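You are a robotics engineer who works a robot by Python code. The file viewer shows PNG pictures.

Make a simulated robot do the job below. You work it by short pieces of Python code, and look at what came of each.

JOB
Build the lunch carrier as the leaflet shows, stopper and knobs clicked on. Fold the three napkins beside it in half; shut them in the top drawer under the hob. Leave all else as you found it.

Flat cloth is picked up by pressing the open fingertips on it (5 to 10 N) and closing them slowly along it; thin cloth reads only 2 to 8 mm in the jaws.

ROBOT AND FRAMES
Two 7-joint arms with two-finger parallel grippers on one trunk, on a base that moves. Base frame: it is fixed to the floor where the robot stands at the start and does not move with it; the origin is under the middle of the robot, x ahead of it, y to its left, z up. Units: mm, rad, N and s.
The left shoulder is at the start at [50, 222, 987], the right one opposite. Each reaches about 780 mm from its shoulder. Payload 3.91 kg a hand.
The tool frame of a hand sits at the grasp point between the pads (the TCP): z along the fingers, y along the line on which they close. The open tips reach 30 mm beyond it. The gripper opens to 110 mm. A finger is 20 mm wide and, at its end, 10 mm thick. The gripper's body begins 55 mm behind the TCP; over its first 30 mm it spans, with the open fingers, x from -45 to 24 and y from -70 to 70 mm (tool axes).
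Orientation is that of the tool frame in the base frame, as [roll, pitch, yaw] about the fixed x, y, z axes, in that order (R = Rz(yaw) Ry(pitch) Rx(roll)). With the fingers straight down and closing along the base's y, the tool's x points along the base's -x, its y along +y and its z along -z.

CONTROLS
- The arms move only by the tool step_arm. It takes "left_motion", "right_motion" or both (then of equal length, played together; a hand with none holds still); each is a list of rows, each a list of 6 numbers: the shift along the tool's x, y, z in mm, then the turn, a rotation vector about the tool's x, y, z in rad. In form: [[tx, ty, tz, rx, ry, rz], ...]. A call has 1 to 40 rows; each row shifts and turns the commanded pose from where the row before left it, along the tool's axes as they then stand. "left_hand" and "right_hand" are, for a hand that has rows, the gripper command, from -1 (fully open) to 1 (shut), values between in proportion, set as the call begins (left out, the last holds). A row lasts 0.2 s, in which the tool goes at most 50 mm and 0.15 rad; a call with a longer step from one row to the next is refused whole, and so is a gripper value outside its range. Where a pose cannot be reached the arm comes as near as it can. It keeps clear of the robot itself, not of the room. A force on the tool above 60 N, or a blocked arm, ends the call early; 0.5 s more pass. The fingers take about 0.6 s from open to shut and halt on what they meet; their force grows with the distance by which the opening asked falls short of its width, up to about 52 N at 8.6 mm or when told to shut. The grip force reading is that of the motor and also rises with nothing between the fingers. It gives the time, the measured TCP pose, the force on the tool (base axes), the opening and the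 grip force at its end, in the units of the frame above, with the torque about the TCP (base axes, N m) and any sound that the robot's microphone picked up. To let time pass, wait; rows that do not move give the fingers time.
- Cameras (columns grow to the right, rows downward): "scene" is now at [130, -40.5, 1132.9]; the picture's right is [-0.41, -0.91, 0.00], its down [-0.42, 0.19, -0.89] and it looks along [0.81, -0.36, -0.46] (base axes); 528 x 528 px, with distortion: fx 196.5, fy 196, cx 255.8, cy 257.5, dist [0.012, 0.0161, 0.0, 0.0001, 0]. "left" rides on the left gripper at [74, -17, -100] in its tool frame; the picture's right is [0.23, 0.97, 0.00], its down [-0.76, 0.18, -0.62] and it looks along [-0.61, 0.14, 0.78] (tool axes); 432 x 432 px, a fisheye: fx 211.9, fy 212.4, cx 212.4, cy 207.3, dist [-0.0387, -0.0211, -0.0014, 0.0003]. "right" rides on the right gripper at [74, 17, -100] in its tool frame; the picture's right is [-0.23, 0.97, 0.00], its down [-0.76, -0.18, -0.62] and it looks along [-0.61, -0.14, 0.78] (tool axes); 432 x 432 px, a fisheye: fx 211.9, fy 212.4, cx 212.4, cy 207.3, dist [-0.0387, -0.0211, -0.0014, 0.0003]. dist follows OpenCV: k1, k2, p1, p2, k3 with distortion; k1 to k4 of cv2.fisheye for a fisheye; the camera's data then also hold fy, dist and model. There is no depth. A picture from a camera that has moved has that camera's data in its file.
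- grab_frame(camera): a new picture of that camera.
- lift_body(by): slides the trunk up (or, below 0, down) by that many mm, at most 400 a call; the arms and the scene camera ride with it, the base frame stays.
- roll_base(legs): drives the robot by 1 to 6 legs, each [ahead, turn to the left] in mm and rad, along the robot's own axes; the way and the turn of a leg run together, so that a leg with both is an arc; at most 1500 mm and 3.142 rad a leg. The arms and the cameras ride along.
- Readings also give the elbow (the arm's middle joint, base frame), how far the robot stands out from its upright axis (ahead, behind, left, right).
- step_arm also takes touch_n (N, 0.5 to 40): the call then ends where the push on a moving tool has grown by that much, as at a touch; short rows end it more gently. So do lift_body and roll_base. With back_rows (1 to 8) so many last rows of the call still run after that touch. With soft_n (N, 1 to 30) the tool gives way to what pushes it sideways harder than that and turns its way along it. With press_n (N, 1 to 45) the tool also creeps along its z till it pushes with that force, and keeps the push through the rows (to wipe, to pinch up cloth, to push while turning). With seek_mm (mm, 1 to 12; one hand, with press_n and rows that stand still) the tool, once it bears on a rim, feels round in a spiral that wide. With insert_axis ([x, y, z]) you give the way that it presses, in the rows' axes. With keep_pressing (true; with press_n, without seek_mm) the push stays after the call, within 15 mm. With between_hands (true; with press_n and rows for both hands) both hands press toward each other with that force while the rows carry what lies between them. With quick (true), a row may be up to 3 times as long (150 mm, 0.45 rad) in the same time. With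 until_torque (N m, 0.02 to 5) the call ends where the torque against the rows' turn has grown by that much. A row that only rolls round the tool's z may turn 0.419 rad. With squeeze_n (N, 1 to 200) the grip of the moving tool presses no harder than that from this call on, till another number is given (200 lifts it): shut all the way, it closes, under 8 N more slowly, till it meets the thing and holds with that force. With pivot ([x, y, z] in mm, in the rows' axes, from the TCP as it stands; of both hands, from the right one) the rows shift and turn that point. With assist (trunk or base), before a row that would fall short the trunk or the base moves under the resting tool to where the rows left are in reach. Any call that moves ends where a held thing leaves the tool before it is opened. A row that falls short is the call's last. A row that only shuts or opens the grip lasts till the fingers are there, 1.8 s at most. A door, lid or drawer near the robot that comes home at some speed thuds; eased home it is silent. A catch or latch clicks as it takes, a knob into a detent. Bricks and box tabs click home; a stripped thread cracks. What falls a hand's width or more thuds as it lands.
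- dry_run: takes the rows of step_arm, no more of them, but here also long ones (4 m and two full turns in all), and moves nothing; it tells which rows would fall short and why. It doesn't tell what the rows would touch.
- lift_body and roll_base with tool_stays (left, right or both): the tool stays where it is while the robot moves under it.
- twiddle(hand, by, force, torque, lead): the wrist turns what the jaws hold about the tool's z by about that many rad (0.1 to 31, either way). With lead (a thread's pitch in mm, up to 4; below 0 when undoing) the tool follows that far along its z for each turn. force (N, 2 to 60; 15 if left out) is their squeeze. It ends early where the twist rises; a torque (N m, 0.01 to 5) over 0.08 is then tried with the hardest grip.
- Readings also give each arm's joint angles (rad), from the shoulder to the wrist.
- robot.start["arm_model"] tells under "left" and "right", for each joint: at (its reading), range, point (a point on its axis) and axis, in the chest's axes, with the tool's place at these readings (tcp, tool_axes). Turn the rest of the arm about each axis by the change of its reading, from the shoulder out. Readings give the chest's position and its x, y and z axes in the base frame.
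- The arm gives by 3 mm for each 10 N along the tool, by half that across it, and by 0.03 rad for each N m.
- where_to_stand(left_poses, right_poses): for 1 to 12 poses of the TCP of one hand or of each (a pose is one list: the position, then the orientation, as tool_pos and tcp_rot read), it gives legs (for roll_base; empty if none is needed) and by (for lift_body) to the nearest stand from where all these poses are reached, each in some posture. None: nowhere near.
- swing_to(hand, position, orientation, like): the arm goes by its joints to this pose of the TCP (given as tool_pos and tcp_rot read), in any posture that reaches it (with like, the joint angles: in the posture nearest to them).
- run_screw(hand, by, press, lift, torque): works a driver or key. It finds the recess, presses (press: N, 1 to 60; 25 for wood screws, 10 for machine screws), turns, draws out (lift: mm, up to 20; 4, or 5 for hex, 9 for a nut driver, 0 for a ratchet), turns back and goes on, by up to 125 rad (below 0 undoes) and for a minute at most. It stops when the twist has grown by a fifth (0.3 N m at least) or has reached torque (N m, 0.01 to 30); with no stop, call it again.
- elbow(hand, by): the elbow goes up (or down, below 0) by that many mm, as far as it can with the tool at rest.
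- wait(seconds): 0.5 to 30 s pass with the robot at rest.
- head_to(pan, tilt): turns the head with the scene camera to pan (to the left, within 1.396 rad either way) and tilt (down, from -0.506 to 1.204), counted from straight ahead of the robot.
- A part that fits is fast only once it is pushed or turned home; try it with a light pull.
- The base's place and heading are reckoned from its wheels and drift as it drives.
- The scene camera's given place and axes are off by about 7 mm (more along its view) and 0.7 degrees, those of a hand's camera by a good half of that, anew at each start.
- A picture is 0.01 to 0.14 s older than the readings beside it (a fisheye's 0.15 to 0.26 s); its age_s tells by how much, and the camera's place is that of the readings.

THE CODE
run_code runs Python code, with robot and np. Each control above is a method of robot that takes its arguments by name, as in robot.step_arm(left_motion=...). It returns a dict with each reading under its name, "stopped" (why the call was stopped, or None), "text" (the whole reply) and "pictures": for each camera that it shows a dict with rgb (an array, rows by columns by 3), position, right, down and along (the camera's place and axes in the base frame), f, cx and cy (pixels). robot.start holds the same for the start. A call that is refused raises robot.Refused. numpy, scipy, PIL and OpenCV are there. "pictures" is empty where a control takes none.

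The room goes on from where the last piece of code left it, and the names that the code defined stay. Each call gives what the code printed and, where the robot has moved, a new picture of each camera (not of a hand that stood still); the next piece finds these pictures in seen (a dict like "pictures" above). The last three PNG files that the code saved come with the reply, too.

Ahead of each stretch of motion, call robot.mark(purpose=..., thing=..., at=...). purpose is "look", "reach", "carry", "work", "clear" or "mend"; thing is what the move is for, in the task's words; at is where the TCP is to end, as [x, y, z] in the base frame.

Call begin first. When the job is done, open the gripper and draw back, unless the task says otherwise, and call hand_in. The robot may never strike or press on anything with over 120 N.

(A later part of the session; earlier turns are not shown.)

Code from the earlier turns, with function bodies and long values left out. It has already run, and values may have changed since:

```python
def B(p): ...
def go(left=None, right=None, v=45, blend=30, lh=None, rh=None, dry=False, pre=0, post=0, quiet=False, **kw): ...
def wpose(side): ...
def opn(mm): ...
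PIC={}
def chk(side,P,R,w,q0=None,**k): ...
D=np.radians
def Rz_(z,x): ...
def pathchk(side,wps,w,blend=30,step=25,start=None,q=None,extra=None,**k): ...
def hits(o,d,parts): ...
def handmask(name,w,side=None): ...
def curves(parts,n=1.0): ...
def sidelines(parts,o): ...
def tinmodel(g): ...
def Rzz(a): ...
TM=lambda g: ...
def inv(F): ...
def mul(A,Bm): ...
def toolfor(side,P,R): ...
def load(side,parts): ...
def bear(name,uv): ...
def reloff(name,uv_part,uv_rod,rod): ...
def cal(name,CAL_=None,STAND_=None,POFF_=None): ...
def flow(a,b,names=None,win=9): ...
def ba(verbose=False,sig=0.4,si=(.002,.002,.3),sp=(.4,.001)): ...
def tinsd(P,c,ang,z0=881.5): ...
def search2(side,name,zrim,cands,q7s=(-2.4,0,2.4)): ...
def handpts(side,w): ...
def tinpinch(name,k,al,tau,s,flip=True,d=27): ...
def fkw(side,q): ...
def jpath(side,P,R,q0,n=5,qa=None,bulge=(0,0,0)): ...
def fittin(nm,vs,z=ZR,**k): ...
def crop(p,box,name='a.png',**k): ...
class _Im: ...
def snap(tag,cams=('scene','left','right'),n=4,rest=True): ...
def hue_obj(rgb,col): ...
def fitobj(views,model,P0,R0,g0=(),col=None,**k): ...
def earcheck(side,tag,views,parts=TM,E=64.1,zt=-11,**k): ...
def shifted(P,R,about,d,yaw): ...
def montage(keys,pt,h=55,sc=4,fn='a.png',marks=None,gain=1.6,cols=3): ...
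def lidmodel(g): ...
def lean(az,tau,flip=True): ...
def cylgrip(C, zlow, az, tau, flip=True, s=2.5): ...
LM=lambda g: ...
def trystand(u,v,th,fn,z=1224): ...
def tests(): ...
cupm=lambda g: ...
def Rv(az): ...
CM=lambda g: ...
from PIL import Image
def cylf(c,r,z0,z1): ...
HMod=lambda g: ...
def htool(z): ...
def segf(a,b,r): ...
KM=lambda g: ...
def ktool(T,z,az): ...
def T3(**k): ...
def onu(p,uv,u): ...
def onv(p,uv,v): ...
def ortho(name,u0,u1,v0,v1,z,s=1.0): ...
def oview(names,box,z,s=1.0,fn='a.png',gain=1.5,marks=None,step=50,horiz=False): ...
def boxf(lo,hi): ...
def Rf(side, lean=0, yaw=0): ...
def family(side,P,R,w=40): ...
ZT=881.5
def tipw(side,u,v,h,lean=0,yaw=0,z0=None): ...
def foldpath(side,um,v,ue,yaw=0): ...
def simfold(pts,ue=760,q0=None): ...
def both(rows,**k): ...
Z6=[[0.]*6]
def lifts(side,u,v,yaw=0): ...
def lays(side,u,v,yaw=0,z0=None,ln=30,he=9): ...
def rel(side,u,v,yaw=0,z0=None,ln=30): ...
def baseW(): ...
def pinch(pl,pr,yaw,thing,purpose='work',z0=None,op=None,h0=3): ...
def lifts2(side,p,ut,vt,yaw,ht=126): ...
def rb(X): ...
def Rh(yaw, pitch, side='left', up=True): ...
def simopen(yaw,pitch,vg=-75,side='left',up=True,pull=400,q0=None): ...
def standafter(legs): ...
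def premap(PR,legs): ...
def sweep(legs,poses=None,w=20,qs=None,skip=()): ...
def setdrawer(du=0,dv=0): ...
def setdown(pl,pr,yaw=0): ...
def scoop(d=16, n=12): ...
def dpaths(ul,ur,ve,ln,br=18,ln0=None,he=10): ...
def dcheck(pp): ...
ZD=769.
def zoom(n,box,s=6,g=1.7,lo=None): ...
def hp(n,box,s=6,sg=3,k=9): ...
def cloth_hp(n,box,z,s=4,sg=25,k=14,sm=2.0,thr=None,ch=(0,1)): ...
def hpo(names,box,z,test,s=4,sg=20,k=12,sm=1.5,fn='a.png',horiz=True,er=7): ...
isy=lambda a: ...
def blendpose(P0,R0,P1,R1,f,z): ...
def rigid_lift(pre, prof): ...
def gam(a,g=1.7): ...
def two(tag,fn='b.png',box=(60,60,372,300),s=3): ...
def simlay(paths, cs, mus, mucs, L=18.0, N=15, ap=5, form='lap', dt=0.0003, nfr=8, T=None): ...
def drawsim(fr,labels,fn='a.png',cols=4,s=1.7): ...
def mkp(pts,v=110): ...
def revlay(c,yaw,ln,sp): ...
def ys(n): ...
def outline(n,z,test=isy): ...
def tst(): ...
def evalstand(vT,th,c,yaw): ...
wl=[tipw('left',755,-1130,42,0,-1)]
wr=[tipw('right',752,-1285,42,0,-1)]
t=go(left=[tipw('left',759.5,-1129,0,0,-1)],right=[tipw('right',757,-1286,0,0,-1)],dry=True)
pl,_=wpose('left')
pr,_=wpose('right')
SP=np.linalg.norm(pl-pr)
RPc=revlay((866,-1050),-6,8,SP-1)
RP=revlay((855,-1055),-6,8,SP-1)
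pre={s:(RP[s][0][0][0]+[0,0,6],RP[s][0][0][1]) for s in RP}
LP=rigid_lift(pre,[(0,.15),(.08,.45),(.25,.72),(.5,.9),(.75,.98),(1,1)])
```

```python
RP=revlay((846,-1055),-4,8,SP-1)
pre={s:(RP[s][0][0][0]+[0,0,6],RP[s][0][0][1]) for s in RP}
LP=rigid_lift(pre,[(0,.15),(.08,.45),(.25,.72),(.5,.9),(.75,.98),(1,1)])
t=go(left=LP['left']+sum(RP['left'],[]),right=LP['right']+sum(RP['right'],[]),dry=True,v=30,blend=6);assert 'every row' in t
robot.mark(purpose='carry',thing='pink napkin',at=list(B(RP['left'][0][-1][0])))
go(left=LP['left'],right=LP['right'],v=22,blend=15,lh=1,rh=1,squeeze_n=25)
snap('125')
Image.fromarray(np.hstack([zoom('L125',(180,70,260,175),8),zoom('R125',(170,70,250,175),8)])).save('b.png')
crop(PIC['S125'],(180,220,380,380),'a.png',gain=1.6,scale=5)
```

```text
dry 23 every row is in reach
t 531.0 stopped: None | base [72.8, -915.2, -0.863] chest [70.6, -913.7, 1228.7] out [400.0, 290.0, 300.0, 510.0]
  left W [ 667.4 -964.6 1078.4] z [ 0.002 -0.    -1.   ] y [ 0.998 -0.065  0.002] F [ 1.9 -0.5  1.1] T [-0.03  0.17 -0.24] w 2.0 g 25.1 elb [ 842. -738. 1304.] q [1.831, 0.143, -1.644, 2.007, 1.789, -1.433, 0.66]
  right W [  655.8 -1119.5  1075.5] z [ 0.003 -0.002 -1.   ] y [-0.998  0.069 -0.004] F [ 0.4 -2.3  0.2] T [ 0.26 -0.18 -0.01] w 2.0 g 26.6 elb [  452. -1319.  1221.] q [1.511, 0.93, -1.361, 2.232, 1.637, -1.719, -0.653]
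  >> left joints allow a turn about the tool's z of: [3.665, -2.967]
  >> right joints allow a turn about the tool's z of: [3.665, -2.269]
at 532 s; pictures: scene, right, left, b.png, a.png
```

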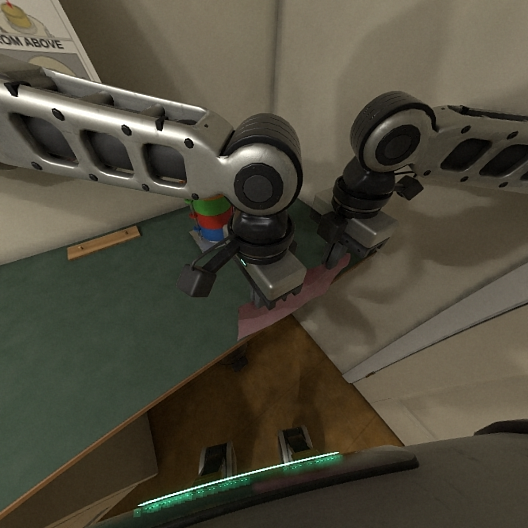

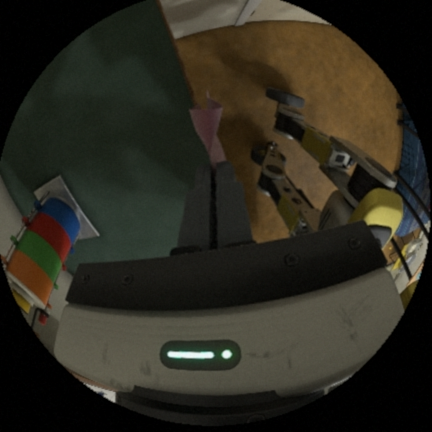

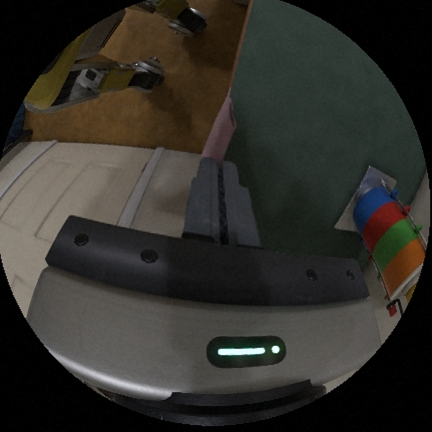

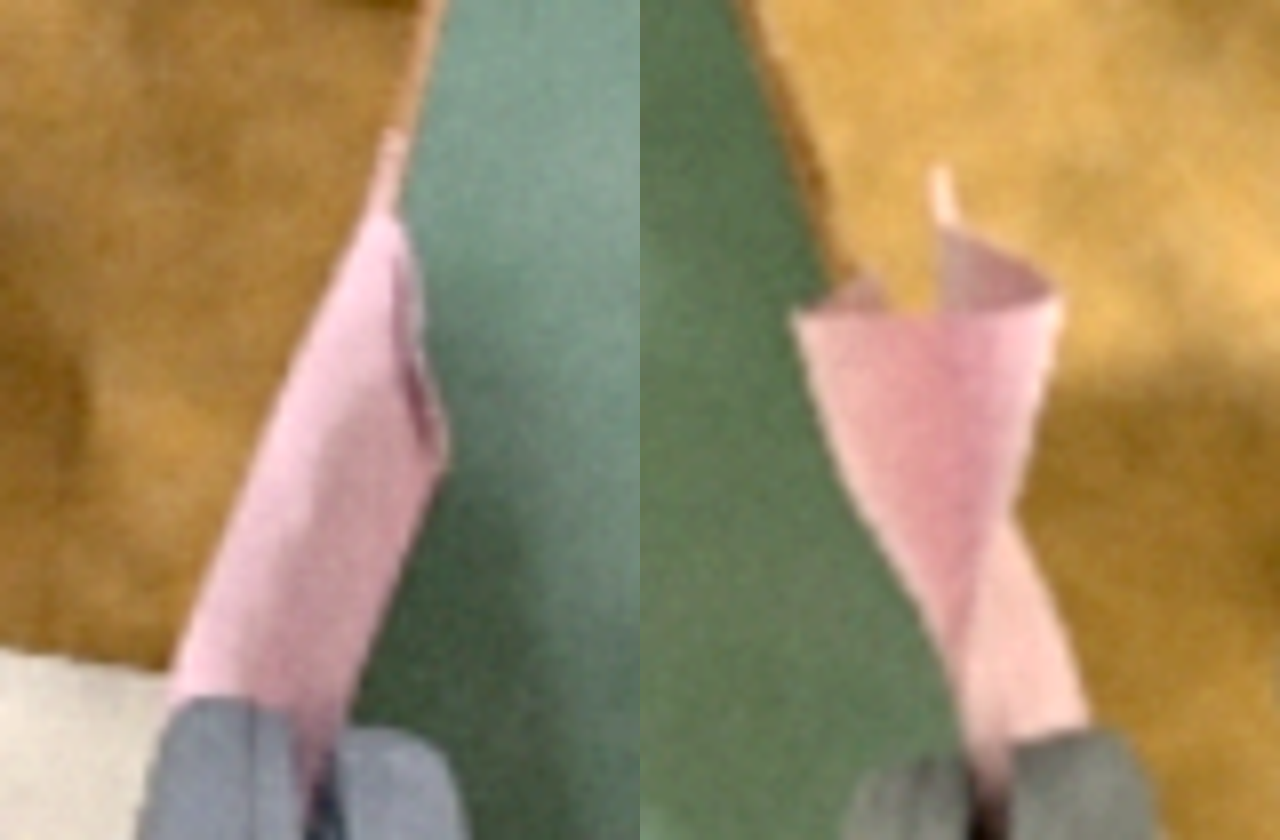

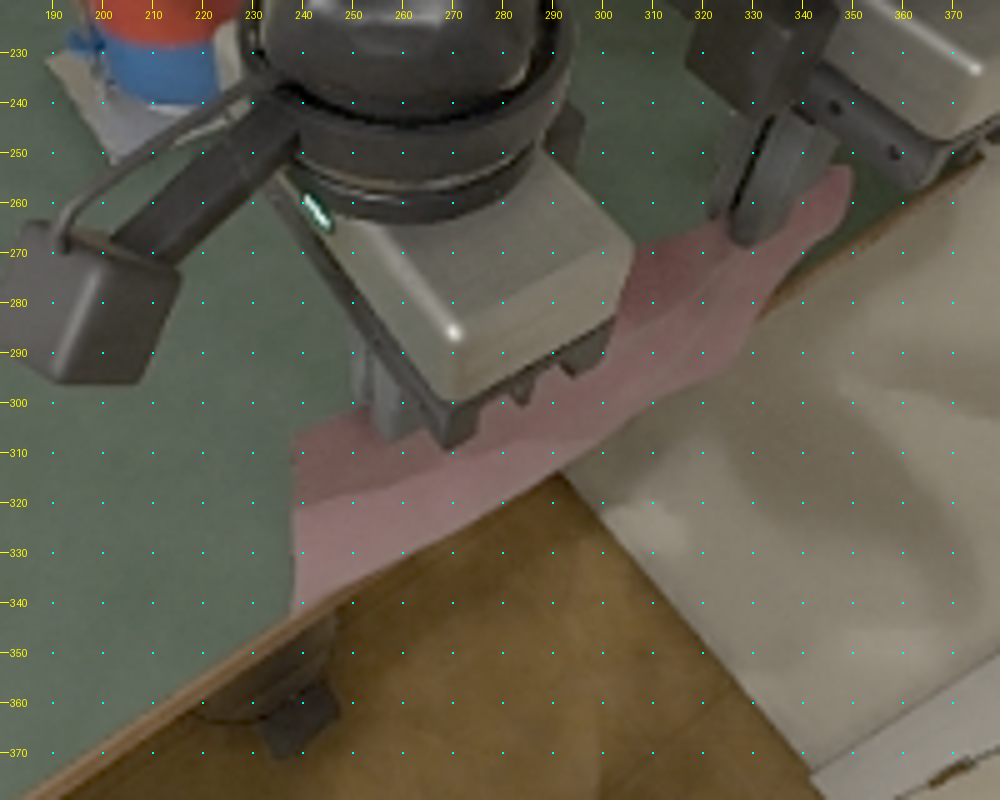

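```python
go(left=RP['left'][0][1:],right=RP['right'][0][1:],v=17,blend=8)
snap('126')
oview(['L126','R126','S126'],(660,920,-1220,-890),ZT+2,1.9,'a.png',gain=1.8,horiz=True)
two('126',box=(20,60,412,330),s=2)
```

```text
t 535.9 stopped: None | base [72.8, -915.2, -0.863] chest [70.7, -913.5, 1228.9] out [590.0, 290.0, 350.0, 360.0]
  left W [ 856.6 -978.4  921.8] z [-0.13   0.007 -0.991] y [ 0.989 -0.071 -0.13 ] F [-0.5 -0.1  4.8] T [-0.34 -0.22 -0.19] w 2.0 g 24.7 elb [ 860. -704. 1191.] q [1.457, 0.271, -1.805, 1.36, 1.653, -1.302, -0.115]
  right W [  845.4 -1132.6   921.7] z [-0.13   0.009 -0.991] y [-0.989  0.066  0.13 ] F [-0.7 -0.6  4.3] T [-0.01 -0.42  0.04] w 2.0 g 26.0 elb [  597. -1218.  1153.] q [1.302, 0.311, -1.517, 1.124, 1.407, -1.553, -1.143]
  >> left joints allow a turn about the tool's z of: [2.793, -3.142]
  >> right joints allow a turn about the tool's z of: [4.189, -1.745]
at 536 s; pictures: scene, right, left, a.png, b.png
```

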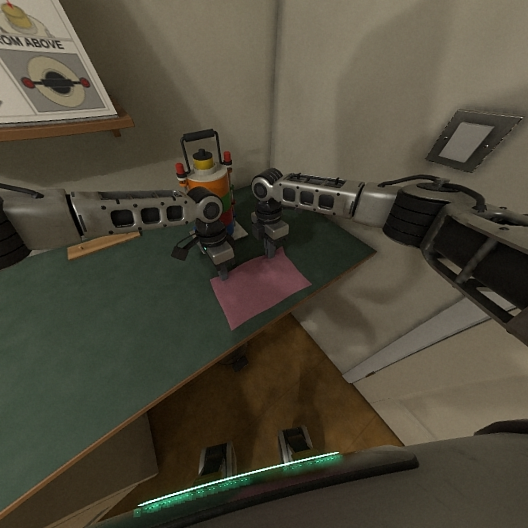

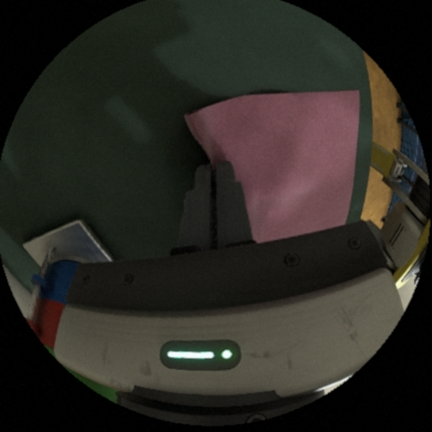

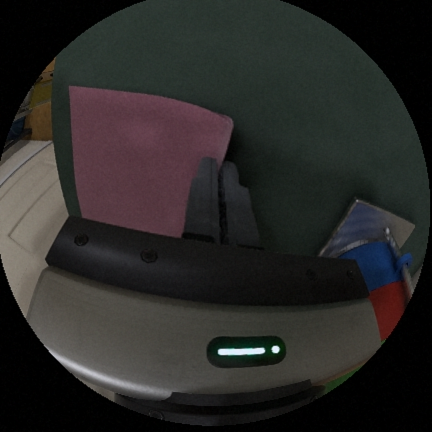

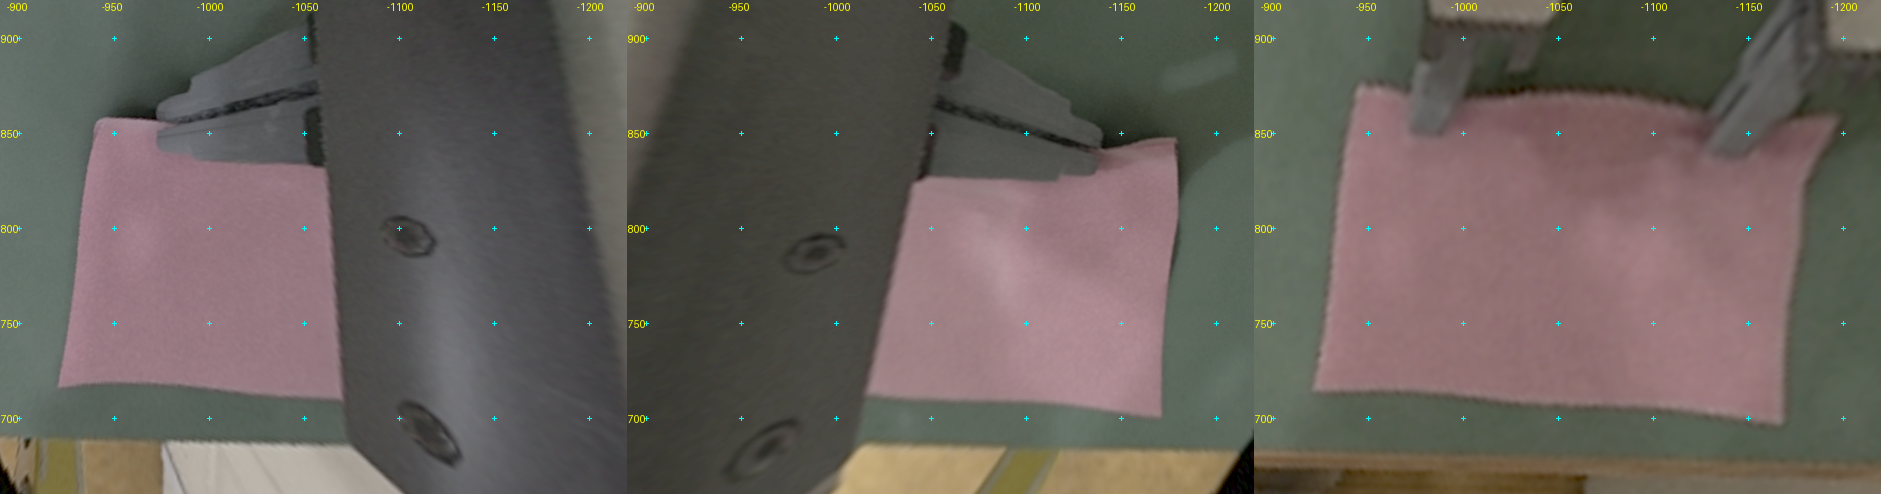

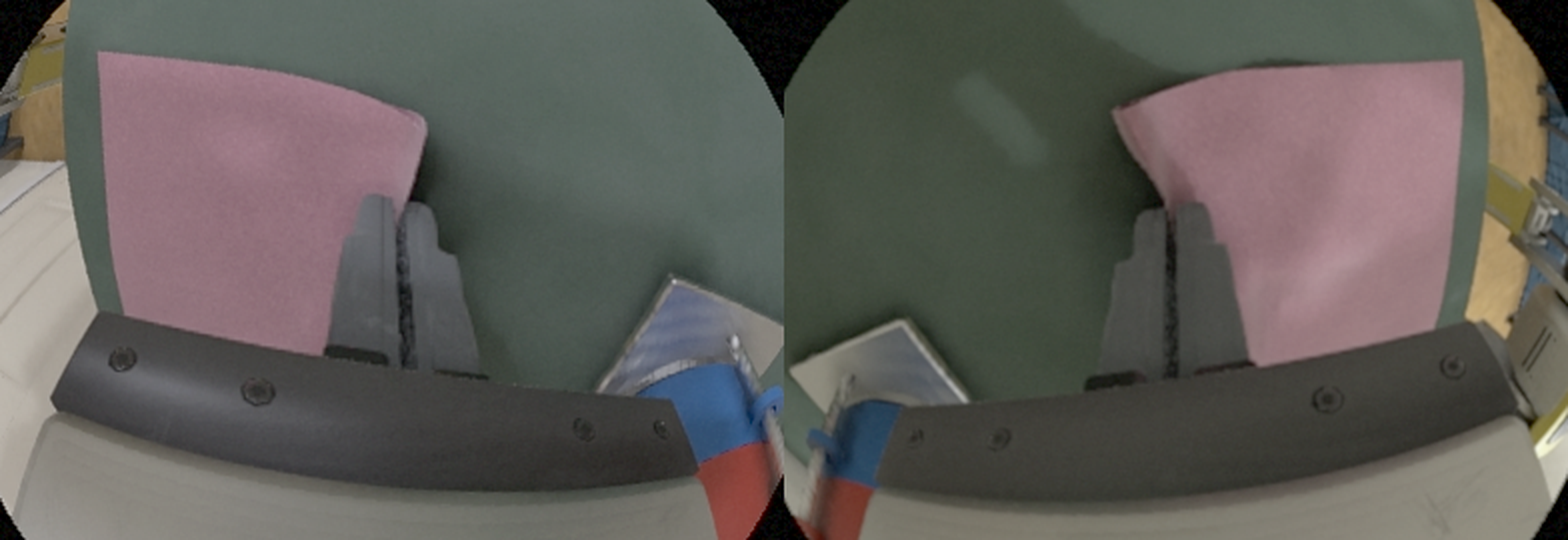

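```python
robot.mark(purpose='reach',thing='pink napkin',at=list(B([843.5,-974,ZT+30])))
go(left=RP['left'][1][:2],right=RP['right'][1][:2],v=7,blend=2,lh=opn(18),rh=opn(18),pre=2,squeeze_n=200,quiet=True)
go(left=[RP['left'][1][2],tipw('left',838,-974,36,0,-4.5)],right=[RP['right'][1][2],tipw('right',824,-1138,36,0,-4.5)],v=18,blend=8,lh=opn(37),rh=opn(37))
snap('127',n=8)
oview(['L127','R127','S127'],(660,920,-1220,-890),ZT+2,1.9,'a.png',gain=1.8,horiz=True)
two('127',box=(20,60,412,330),s=2)
```

```text
t 540.2 stopped: None | base [72.8, -915.2, -0.863] chest [70.6, -913.7, 1228.7] out [560.0, 290.0, 360.0, 410.0]
  left W [ 837.4 -974.3  948. ] z [-0.004  0.    -1.   ] y [ 0.997 -0.073 -0.004] F [1.8 0.9 1.3] T [ 0.02  0.2  -0.07] w 36.8 g 0.1 elb [ 864. -696. 1212.] q [1.529, 0.3, -1.815, 1.569, 1.532, -1.314, 0.091]
  right W [  822.6 -1137.7   947.7] z [ 0.004 -0.    -1.   ] y [-0.997  0.08  -0.004] F [ 1.8 -1.6 -0.3] T [0.27 0.26 0.07] w 36.8 g 0.0 elb [  560. -1257.  1160.] q [1.307, 0.492, -1.478, 1.445, 1.342, -1.506, -0.997]
  >> left joints allow a turn about the tool's z of: [2.967, -2.793]
  >> right joints allow a turn about the tool's z of: [4.189, -1.92]
at 541 s; pictures: scene, right, left, a.png, b.png
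```

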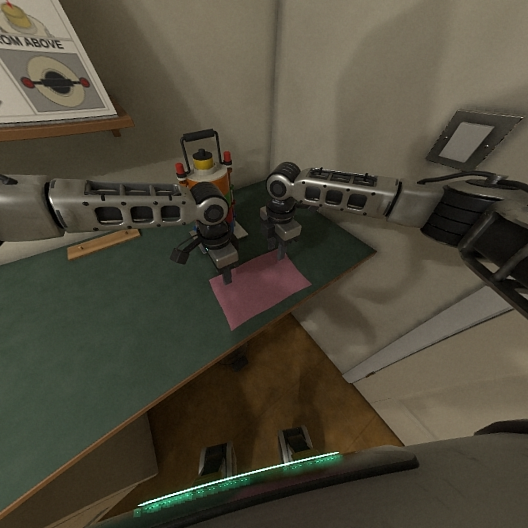

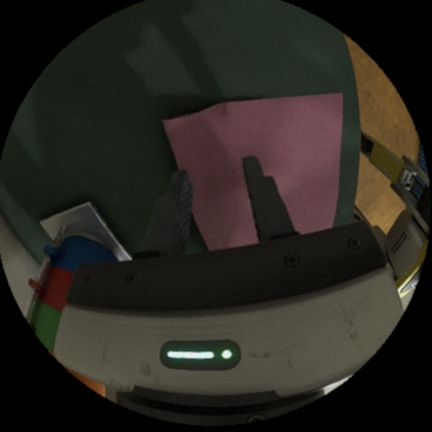

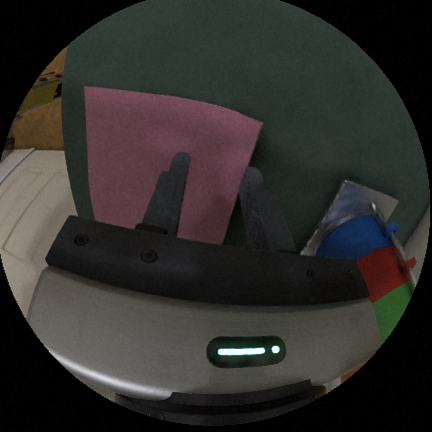

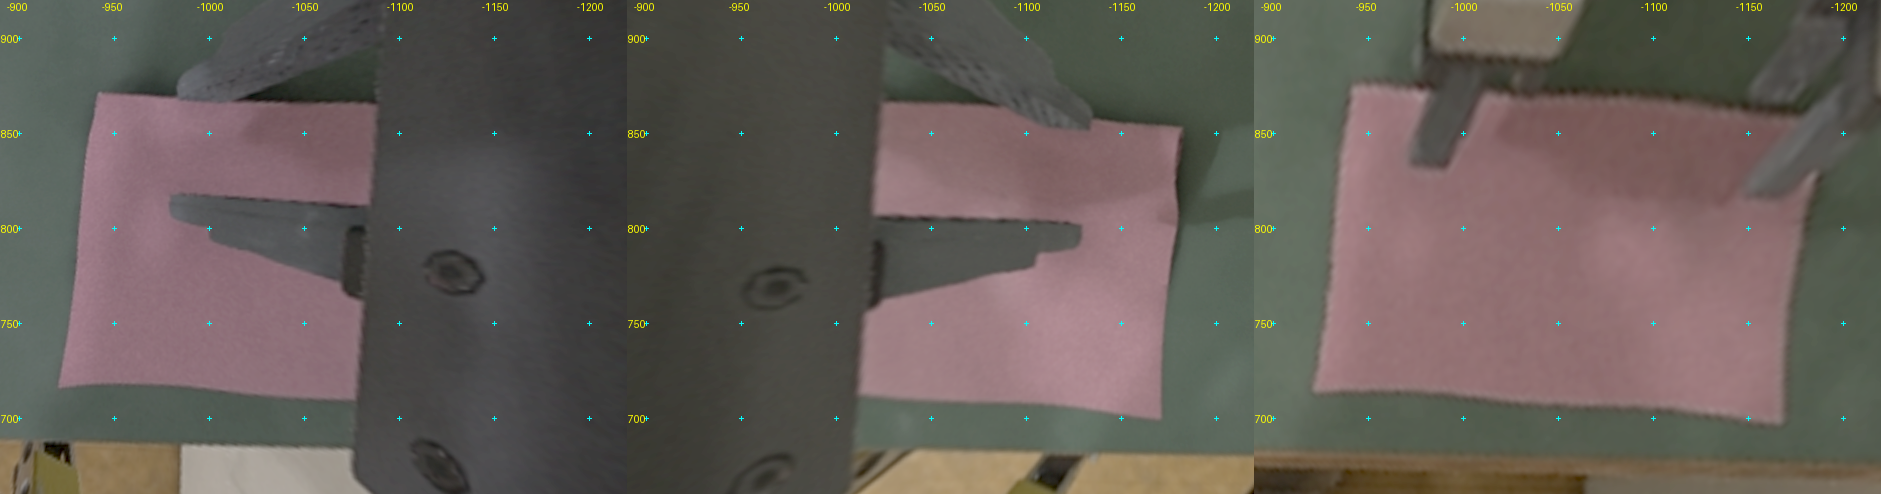

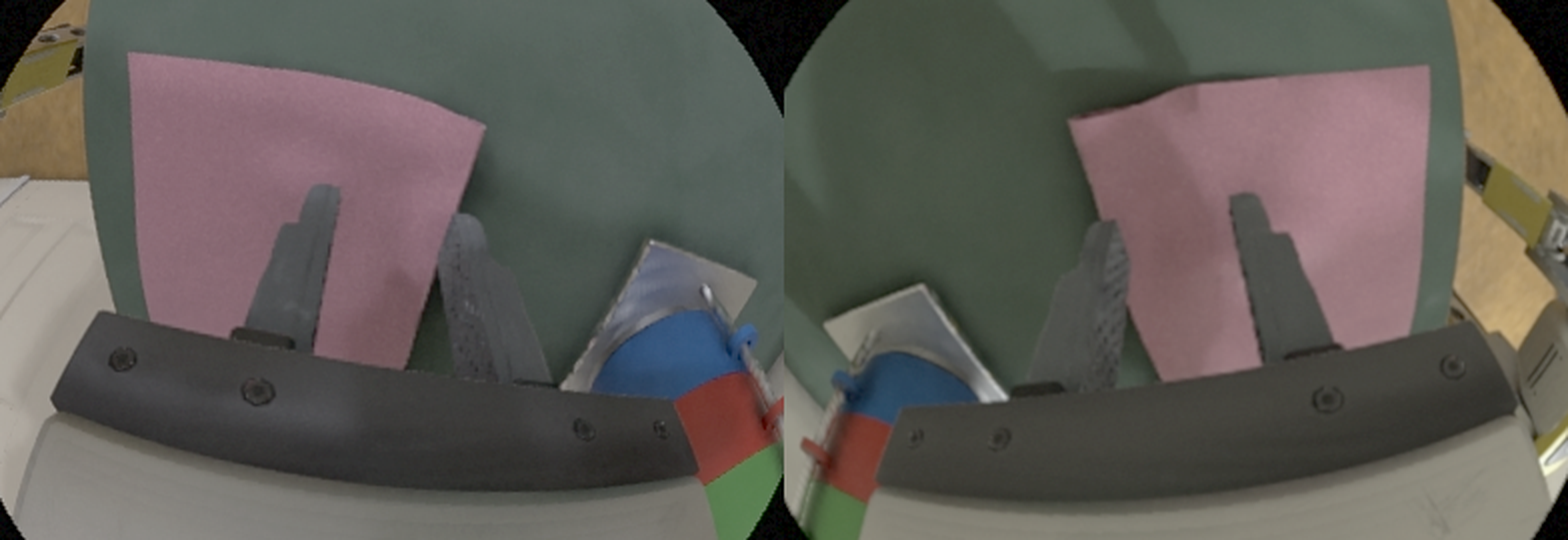

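```python
pL=np.array([841.5,-976.5]);pR=np.array([827.5,-1138.]);yw=-5
d=np.array([np.cos(D(yw)),np.sin(D(yw))])
go(left=[tipw('left',*(pL-5*d),19,0,yw),tipw('left',*(pL-1*d),9,0,yw),tipw('left',*pL,3,0,yw)],right=[tipw('right',*(pR-5*d),19,0,yw),tipw('right',*(pR-1*d),9,0,yw),tipw('right',*pR,3,0,yw)],v=9,blend=3,quiet=True)
both(Z6*4,press_n=8)
snap('128',n=8,rest=False)
oview(['L128','R128'],(660,920,-1220,-890),ZT+2,1.9,'a.png',gain=1.8,horiz=True)
```

```text
t 543.4 stopped: None | base [72.8, -915.2, -0.863] chest [70.2, -912.8, 1228.9] out [560.0, 290.0, 350.0, 400.0]
  left W [ 841.3 -976.6  911.6] z [ 0.005 -0.007 -1.   ] y [ 0.996 -0.091  0.006] F [2.1 0.8 9.9] T [ 0.17  0.35 -0.15] w 36.8 g 0.2 elb [ 860. -702. 1190.] q [1.457, 0.276, -1.843, 1.506, 1.471, -1.257, 0.054]
  right W [  828.1 -1137.8   911.2] z [ 0.001  0.003 -1.   ] y [-0.996  0.089 -0.   ] F [ 1.2 -2.2  5.7] T [0.24 0.18 0.06] w 36.8 g 0.2 elb [  564. -1246.  1142.] q [1.246, 0.454, -1.494, 1.356, 1.304, -1.443, -1.028]
  >> left joints allow a turn about the tool's z of: [2.967, -2.967]
  >> right joints allow a turn about the tool's z of: [4.887, -1.92]
at 543 s; pictures: scene, right, left, a.png
```

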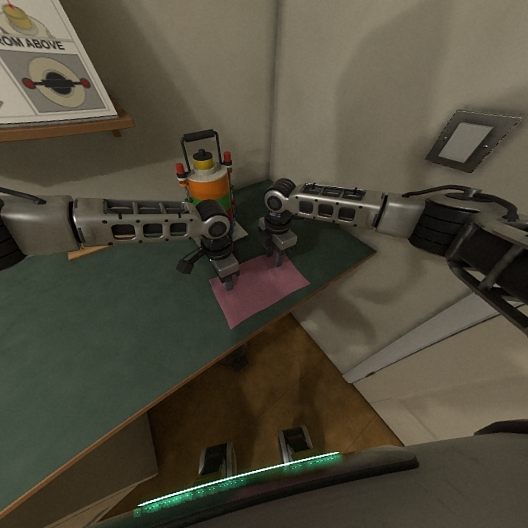

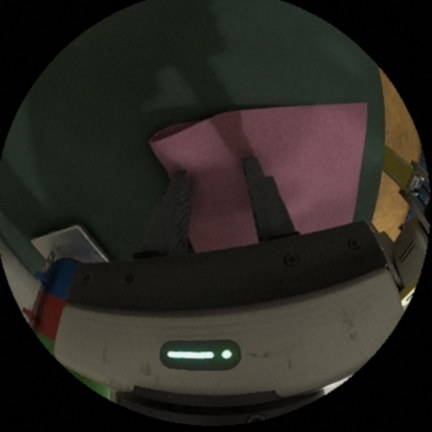

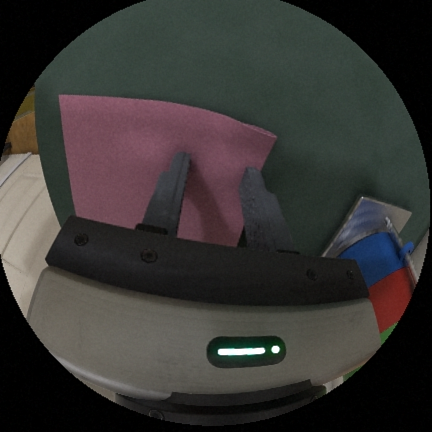

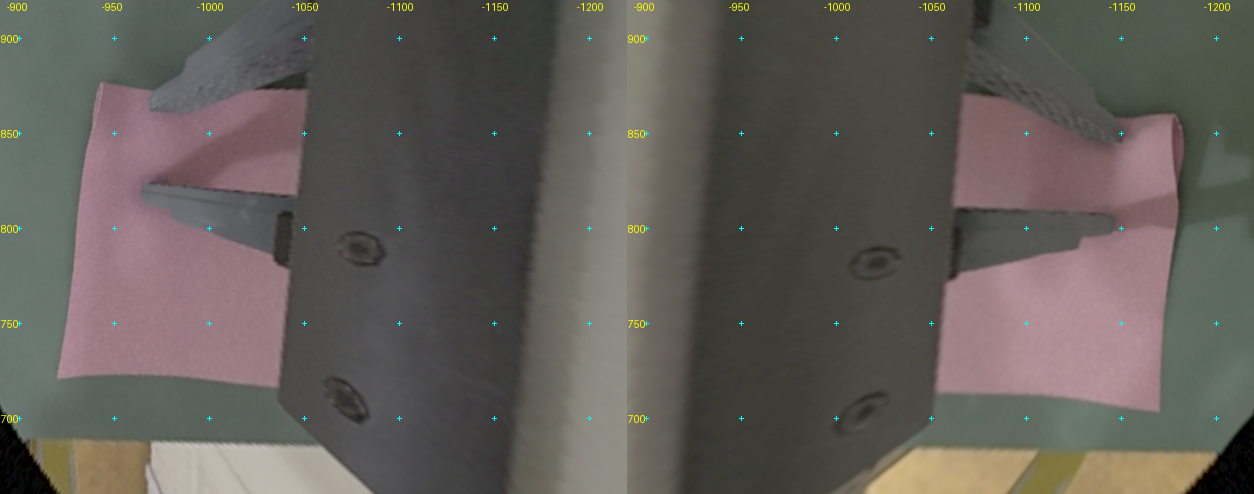

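```python
pL2=pL+5*d;pR2=pR+4.5*d
go(left=[tipw('left',*pL,5,0,yw),tipw('left',*pL2,4,0,yw),tipw('left',*pL2,2,0,yw)],right=[tipw('right',*pR,5,0,yw),tipw('right',*pR2,4,0,yw),tipw('right',*pR2,2,0,yw)],v=4,blend=1,quiet=True)
both(Z6*3,press_n=8)
snap('129',n=8,rest=False)
oview(['L129','R129'],(660,920,-1220,-890),ZT+2,1.9,'a.png',gain=1.8,horiz=True,marks=[wpose('left')[0],wpose('right')[0]])
```

```text
t 546.3 stopped: None | base [72.8, -915.2, -0.863] chest [70.0, -912.6, 1228.8] out [570.0, 290.0, 350.0, 400.0]
  left W [ 846.3 -977.1  911.3] z [ 0.     0.005 -1.   ] y [ 0.996 -0.091 -0.   ] F [-0.2  2.4 11.1] T [-0.03  0.28 -0.22] w 36.8 g 0.2 elb [ 860. -704. 1189.] q [1.452, 0.269, -1.838, 1.473, 1.484, -1.271, 0.026]
  right W [  831.1 -1138.4   911.2] z [-0.004 -0.003 -1.   ] y [-0.997  0.078  0.004] F [-1.1 -3.5  6.3] T [ 0.23 -0.14  0.03] w 36.8 g 0.0 elb [  568. -1244.  1143.] q [1.25, 0.44, -1.496, 1.335, 1.302, -1.447, -1.045]
  >> left joints allow a turn about the tool's z of: [2.967, -2.967]
  >> right joints allow a turn about the tool's z of: [4.887, -1.92]
at 546 s; pictures: scene, left, a.png
```

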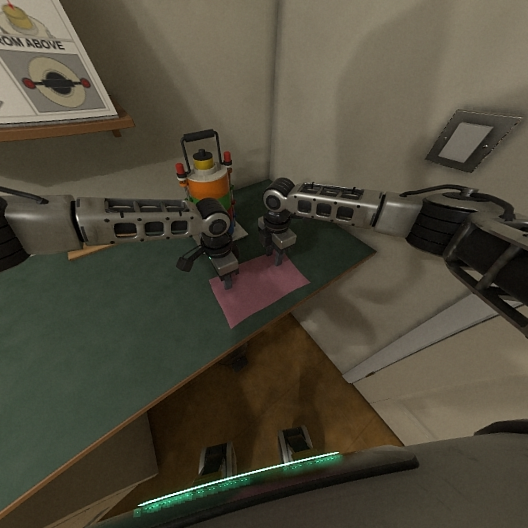

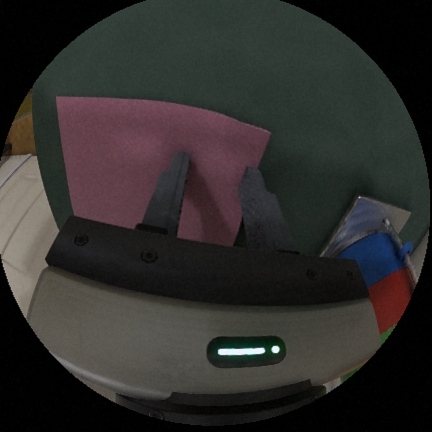

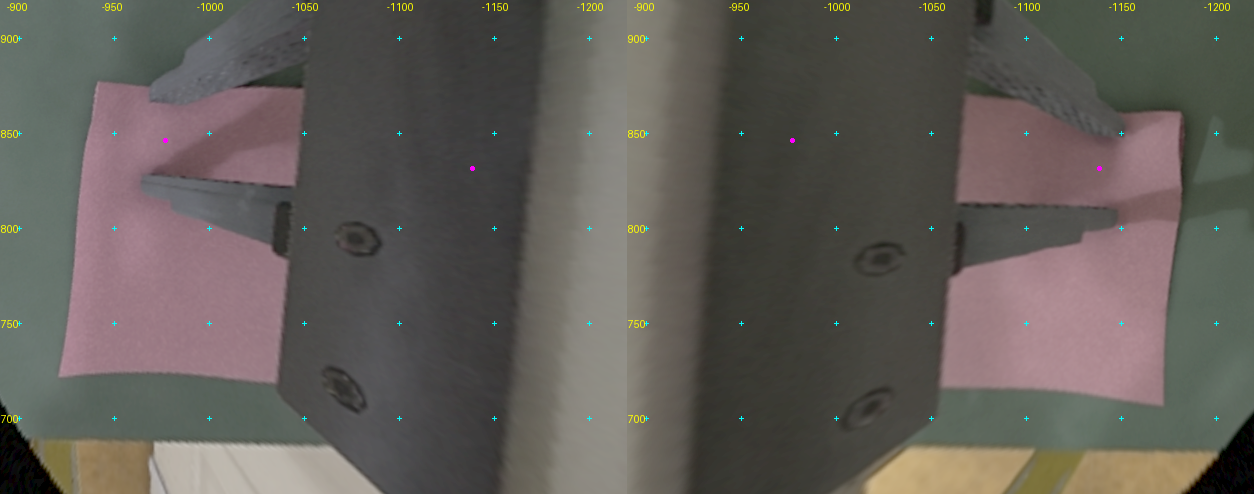

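```python
both(Z6*6,press_n=8,left_hand=1,right_hand=1,squeeze_n=7.5)
snap('130',n=8,rest=False)
oview(['L130','R130','S130'],(660,920,-1220,-890),ZT+2,1.9,'a.png',gain=1.8,horiz=True,marks=[wpose('left')[0],wpose('right')[0]])
two('130',box=(20,60,412,330),s=2)
```

```text
t 550.1 stopped: None | base [72.8, -915.2, -0.863] chest [70.1, -912.8, 1228.8] out [570.0, 290.0, 350.0, 400.0]
  left W [ 847.2 -978.4  911.4] z [ 0.    -0.002 -1.   ] y [ 0.996 -0.086  0.   ] F [ 1.4 -2.4  8.4] T [-0.03 -0.03 -0.23] w 2.0 g 6.5 elb [ 860. -704. 1188.] q [1.45, 0.271, -1.833, 1.471, 1.48, -1.267, 0.03]
  right W [  832.8 -1138.5   911.2] z [ 0.003 -0.004 -1.   ] y [-0.997  0.078 -0.004] F [-0.2 -2.   8.8] T [ 0.24 -0.22  0.05] w 2.0 g 6.7 elb [  568. -1244.  1142.] q [1.248, 0.44, -1.492, 1.335, 1.295, -1.443, -1.045]
  >> left joints allow a turn about the tool's z of: [2.967, -2.967]
  >> right joints allow a turn about the tool's z of: [4.887, -1.92]
at 550 s; pictures: scene, right, left, a.png, b.png
```

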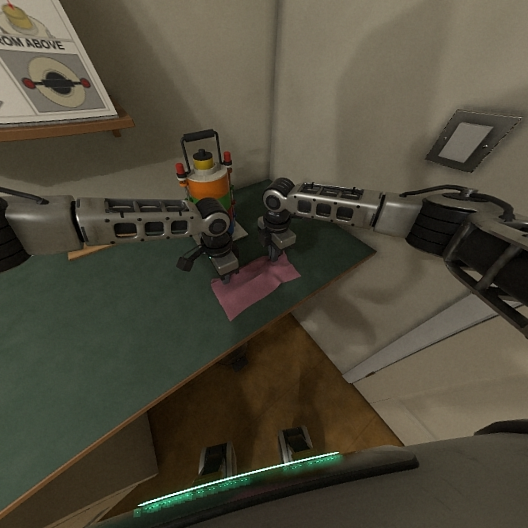

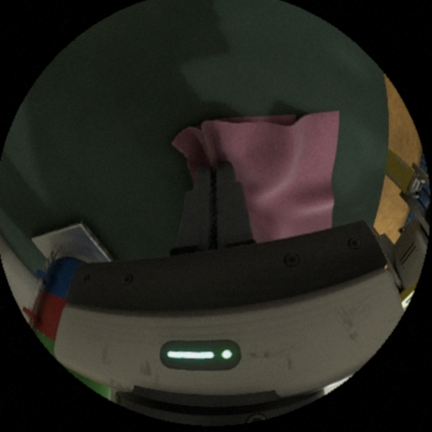

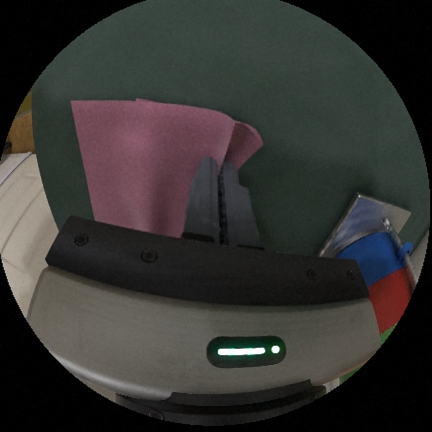

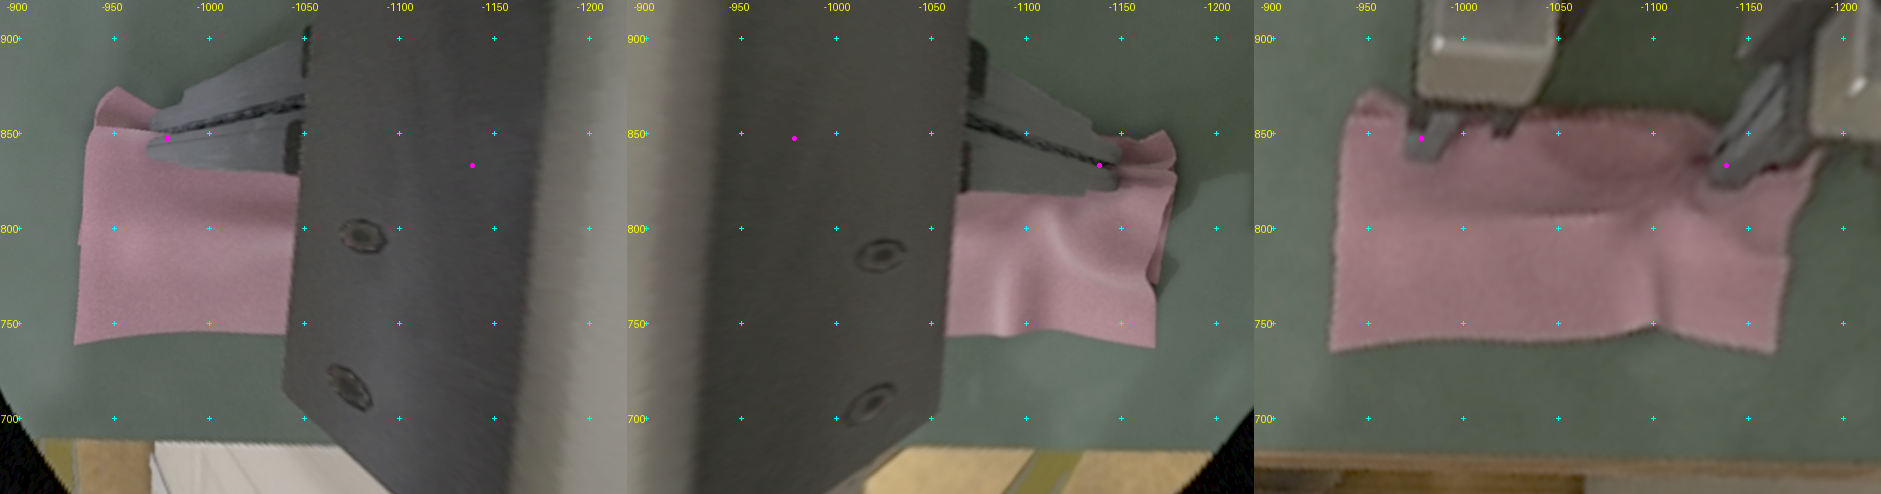

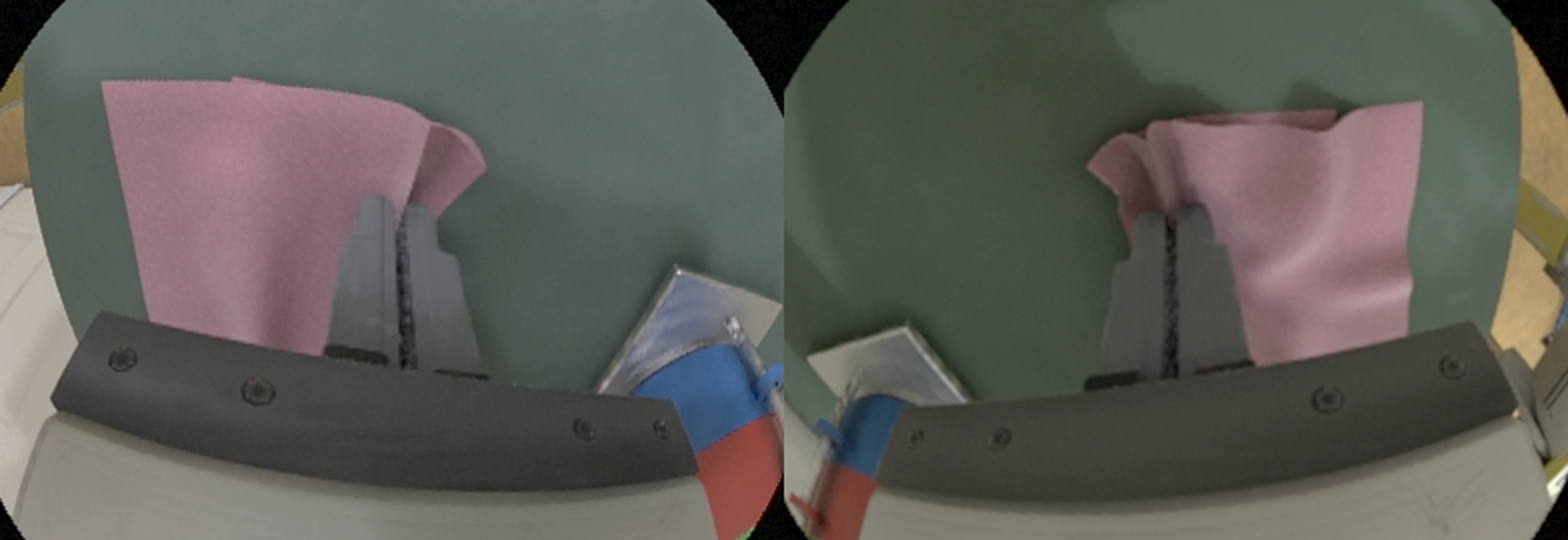

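```python
pl,_=wpose('left');pr,_=wpose('right');SP=np.linalg.norm(pl-pr);print(SP)
legs=[[0,2.02],[200,0]]
HT=ZT+166-ZD
tgt={'left':tipw('left',352,-260,HT,0,90,ZD),'right':tipw('right',352+SP-.5,-260,HT,0,90,ZD)}
pre={s:premap(tgt[s],legs) for s in tgt};print({s:pre[s][0].round() for s in pre})
LP=rigid_lift(pre,[(0,.15),(.06,.45),(.2,.72),(.4,.9),(.7,.98),(1,1)])
qs={s:pathchk(s,LP[s],3,skip=('table',)) for s in LP}
t=go(left=LP['left'],right=LP['right'],v=25,blend=15,dry=True)
sweep(legs,pre,3,qs)
def tst():
    for ve,ln0,ln in ((-24,30,20),(-24,38,20),(-45,30,20)):
        pp=dpaths(347,347+SP,ve,ln,br=22,ln0=ln0);print('ve',ve,ln0)
        for s in pp:
            q=qs[s].copy()
            for P,R in (tipw(s,pp[s][0][0][0][0],-100,200,15,90,ZD),pp[s][0][0],pp[s][1][0],pp[s][1][2],pp[s][1][-1]): q=chk(s,P,R,3,q0=q,skip=('dfloor',),n=2)
trystand(420,-611,1.57,tst)
```

```text
160.71135616377606
{'left': array([ 783., -888., 1078.]), 'right': array([  714., -1032.,  1078.])}
left len 235 ikerr 0 qend [ 1.76  0.58 -1.64  2.06  1.73 -1.53 -0.09] limit margin [1.21 0.67 0.73 0.45 1.13 0.48 2.91] elb [ 866. -611. 1276.] 
    [((77.0, 0.0), ('body', 'carrier')), ((79.8, 0.0), ('elbow', 'leaflet')), ((79.9, 0.0), ('body', 'red')), ((80.0, 0.0), ('body', 'green')), ((81.5, 0.11), ('body', 'orange'))]
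right len 272 ikerr 0 qend [ 1.47  0.53 -1.33  2.05  1.58 -1.78 -0.07] limit margin [1.5  0.84 1.07 0.47 1.28 0.23 1.96] elb [  557. -1267.  1207.] 
    [((92.2, 0.83), ('elbow', 'switch')), ((93.5, 0.83), ('elbow', 'side')), ((101.6, 0.0), ('body', 'carrier')), ((104.3, 0.0), ('body', 'red')), ((104.4, 0.0), ('body', 'green'))]
dry 13 every row is in reach
end [ 434. -609.    0.] 1.569 corner 316.0 [((50.0, 8), ('right', 'elbow', 'leaflet')), ((67.0, 8), ('right', 'fore', 'leaflet')), ((69.0, 6), ('right', 'elbow', 'carrier')), ((71.0, 8), ('right', 'elbow', 'shelf')), ((90.0, 6), ('right', 'fore', 'carrier')), ((93.0, 0), ('right', 'elbow', 'switch'))]
ve -24 30
left [ 347. -108.  998.] ik 0.0 0.0 [ 1.63  0.43 -1.79  1.62  1.37 -1.28 -0.33] elb [  93. -282. 1237.] [(130.9, 'fing', 'panel'), (142.6, 'fing', 'dfront')]
left [347.  99. 919.] ik 11.5 0.018 [ 1.33 -0.18 -1.71  0.14  1.41 -0.82 -1.13] elb [ 271. -281. 1153.] [(87.4, 'fing', 'dfront'), (95.7, 'fing', 'panel')]
left [347.  83. 899.] ik 5.4 0.008 [ 1.3  -0.19 -1.72  0.14  1.41 -0.82 -1.12] elb [ 273. -283. 1144.] [(79.9, 'fing', 'dfront'), (83.3, 'cam', 'panel')]
left [347.  25. 856.] ik 0.0 0.0 [ 1.29  0.07 -1.83  0.72  1.24 -0.86 -0.71] elb [ 196. -275. 1138.] [(47.8, 'cam', 'panel'), (70.7, 'body', 'dfront')]
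left [347. -34. 807.] ik 0.0 0.0 [ 1.24  0.16 -1.89  0.94  1.17 -0.88 -0.53] elb [ 170. -282. 1122.] [(16.3, 'cam', 'panel'), (29.7, 'cam', 'dfront')]
right [ 508. -108.  998.] ik 0.0 0.0 [ 1.41  0.48 -1.5   1.64  1.19 -1.47 -0.41] elb [ 763. -292. 1182.] [(109.8, 'elbow', 'pothandle'), (127.5, 'fore', 'pothandle')]
right [508.  99. 919.] ik 8.9 0.014 [ 1.32 -0.16 -1.48  0.14  1.2  -0.84 -1.17] elb [ 576. -279. 1153.] [(85.2, 'cam', 'counter'), (93.0, 'cam', 'pot')]
right [508.  83. 899.] ik 2.8 0.004 [ 1.28 -0.16 -1.49  0.14  1.2  -0.83 -1.16] elb [ 574. -282. 1144.] [(72.0, 'cam', 'counter'), (92.8, 'cam', 'hob')]
right [508.  25. 856.] ik 0.0 0.0 [ 1.21  0.13 -1.59  0.75  1.04 -0.94 -0.76] elb [ 660. -283. 1118.] [(46.2, 'cam', 'counter'), (78.8, 'cam', 'hob')]
right [508. -34. 807.] ik 0.0 0.0 [ 1.13  0.22 -1.64  0.97  0.98 -0.98 -0.61] elb [ 688. -296. 1096.] [(23.9, 'cam', 'counter'), (74.7, 'cam', 'cab')]
ve -24 38
left [ 347. -108.  998.] ik 0.0 0.0 [ 1.63  0.43 -1.79  1.62  1.37 -1.28 -0.33] elb [  93. -282. 1237.] [(130.9, 'fing', 'panel'), (142.6, 'fing', 'dfront')]
left [347.  96. 917.] ik 0.0 0.0 [ 1.34 -0.06 -1.85  0.41  1.26 -0.71 -0.82] elb [ 236. -274. 1152.] [(86.7, 'fing', 'dfront'), (88.0, 'cam', 'panel')]
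left [347.  80. 897.] ik 0.0 0.0 [ 1.33 -0.02 -1.88  0.52  1.23 -0.72 -0.73] elb [ 223. -273. 1148.] [(71.8, 'cam', 'panel'), (79.6, 'fing', 'dfront')]
left [347.  23. 855.] ik 0.0 0.0 [ 1.33  0.11 -1.93  0.82  1.17 -0.8  -0.54] elb [ 185. -274. 1145.] [(42.5, 'cam', 'panel'), (66.4, 'cam', 'dfront')]
left [347. -34. 807.] ik 0.0 0.0 [ 1.27  0.15 -1.95  0.94  1.22 -0.85 -0.52] elb [ 172. -280. 1128.] [(16.3, 'cam', 'panel'), (29.7, 'cam', 'dfront')]
right [ 508. -108.  998.] ik 0.0 0.0 [ 1.41  0.48 -1.5   1.64  1.19 -1.47 -0.41] elb [ 763. -292. 1182.] [(109.8, 'elbow', 'pothandle'), (127.5, 'fore', 'pothandle')]
right [508.  96. 917.] ik 0.0 0.0 [ 1.29  0.   -1.6   0.48  1.02 -0.76 -0.84] elb [ 623. -275. 1142.] [(75.0, 'cam', 'counter'), (93.6, 'cam', 'hob')]
right [508.  80. 897.] ik 0.0 0.0 [ 1.27  0.04 -1.62  0.57  1.   -0.78 -0.77] elb [ 636. -277. 1134.] [(62.6, 'cam', 'counter'), (87.6, 'cam', 'hob')]
right [508.  23. 855.] ik 0.0 0.0 [ 1.22  0.17 -1.66  0.86  0.96 -0.89 -0.63] elb [ 674. -284. 1120.] [(41.2, 'cam', 'counter'), (78.0, 'cam', 'hob')]
right [508. -34. 807.] ik 0.0 0.0 [ 1.15  0.22 -1.68  0.97  1.01 -0.96 -0.6 ] elb [ 688. -294. 1100.] [(23.9, 'cam', 'counter'), (74.7, 'cam', 'cab')]
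ve -45 30
left [ 347. -108.  998.] ik 0.0 0.0 [ 1.63  0.43 -1.79  1.62  1.37 -1.28 -0.33] elb [  93. -282. 1237.] [(130.9, 'fing', 'panel'), (142.6, 'fing', 'dfront')]
left [347.  78. 919.] ik 0.0 0.0 [ 1.36 -0.06 -1.78  0.42  1.35 -0.85 -0.93] elb [ 235. -272. 1159.] [(87.4, 'fing', 'dfront'), (95.7, 'fing', 'panel')]
left [347.  62. 899.] ik 0.0 0.0 [ 1.35  0.   -1.82  0.56  1.31 -0.85 -0.82] elb [ 217. -272. 1154.] [(79.9, 'fing', 'dfront'), (83.3, 'cam', 'panel')]
left [347.   4. 856.] ik 0.0 0.0 [ 1.33  0.15 -1.89  0.91  1.19 -0.87 -0.55] elb [ 173. -274. 1147.] [(47.8, 'cam', 'panel'), (70.7, 'body', 'dfront')]
left [347. -55. 807.] ik 0.0 0.0 [ 1.27  0.21 -1.94  1.08  1.12 -0.88 -0.41] elb [ 155. -281. 1129.] [(16.3, 'cam', 'panel'), (29.7, 'cam', 'dfront')]
right [ 508. -108.  998.] ik 0.0 0.0 [ 1.41  0.48 -1.5   1.64  1.19 -1.47 -0.41] elb [ 763. -292. 1182.] [(109.8, 'elbow', 'pothandle'), (127.5, 'fore', 'pothandle')]
right [508.  78. 919.] ik 0.0 0.0 [ 1.31  0.   -1.54  0.49  1.12 -0.91 -0.94] elb [ 624. -273. 1148.] [(85.2, 'cam', 'counter'), (97.8, 'cam', 'pot')]
right [508.  62. 899.] ik 0.0 0.0 [ 1.28  0.06 -1.57  0.61  1.08 -0.92 -0.86] elb [ 640. -275. 1138.] [(72.0, 'cam', 'counter'), (92.8, 'cam', 'hob')]
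right [508.   4. 856.] ik 0.0 0.0 [ 1.21  0.21 -1.62  0.94  0.99 -0.98 -0.63] elb [ 685. -285. 1119.] [(46.2, 'cam', 'counter'), (78.8, 'cam', 'hob')]
right [508. -55. 807.] ik 0.0 0.0 [ 1.13  0.28 -1.67  1.11  0.94 -1.   -0.51] elb [ 705. -299. 1097.] [(23.9, 'cam', 'counter'), (74.7, 'cam', 'cab')]
at 550 s; pictures: scene
```

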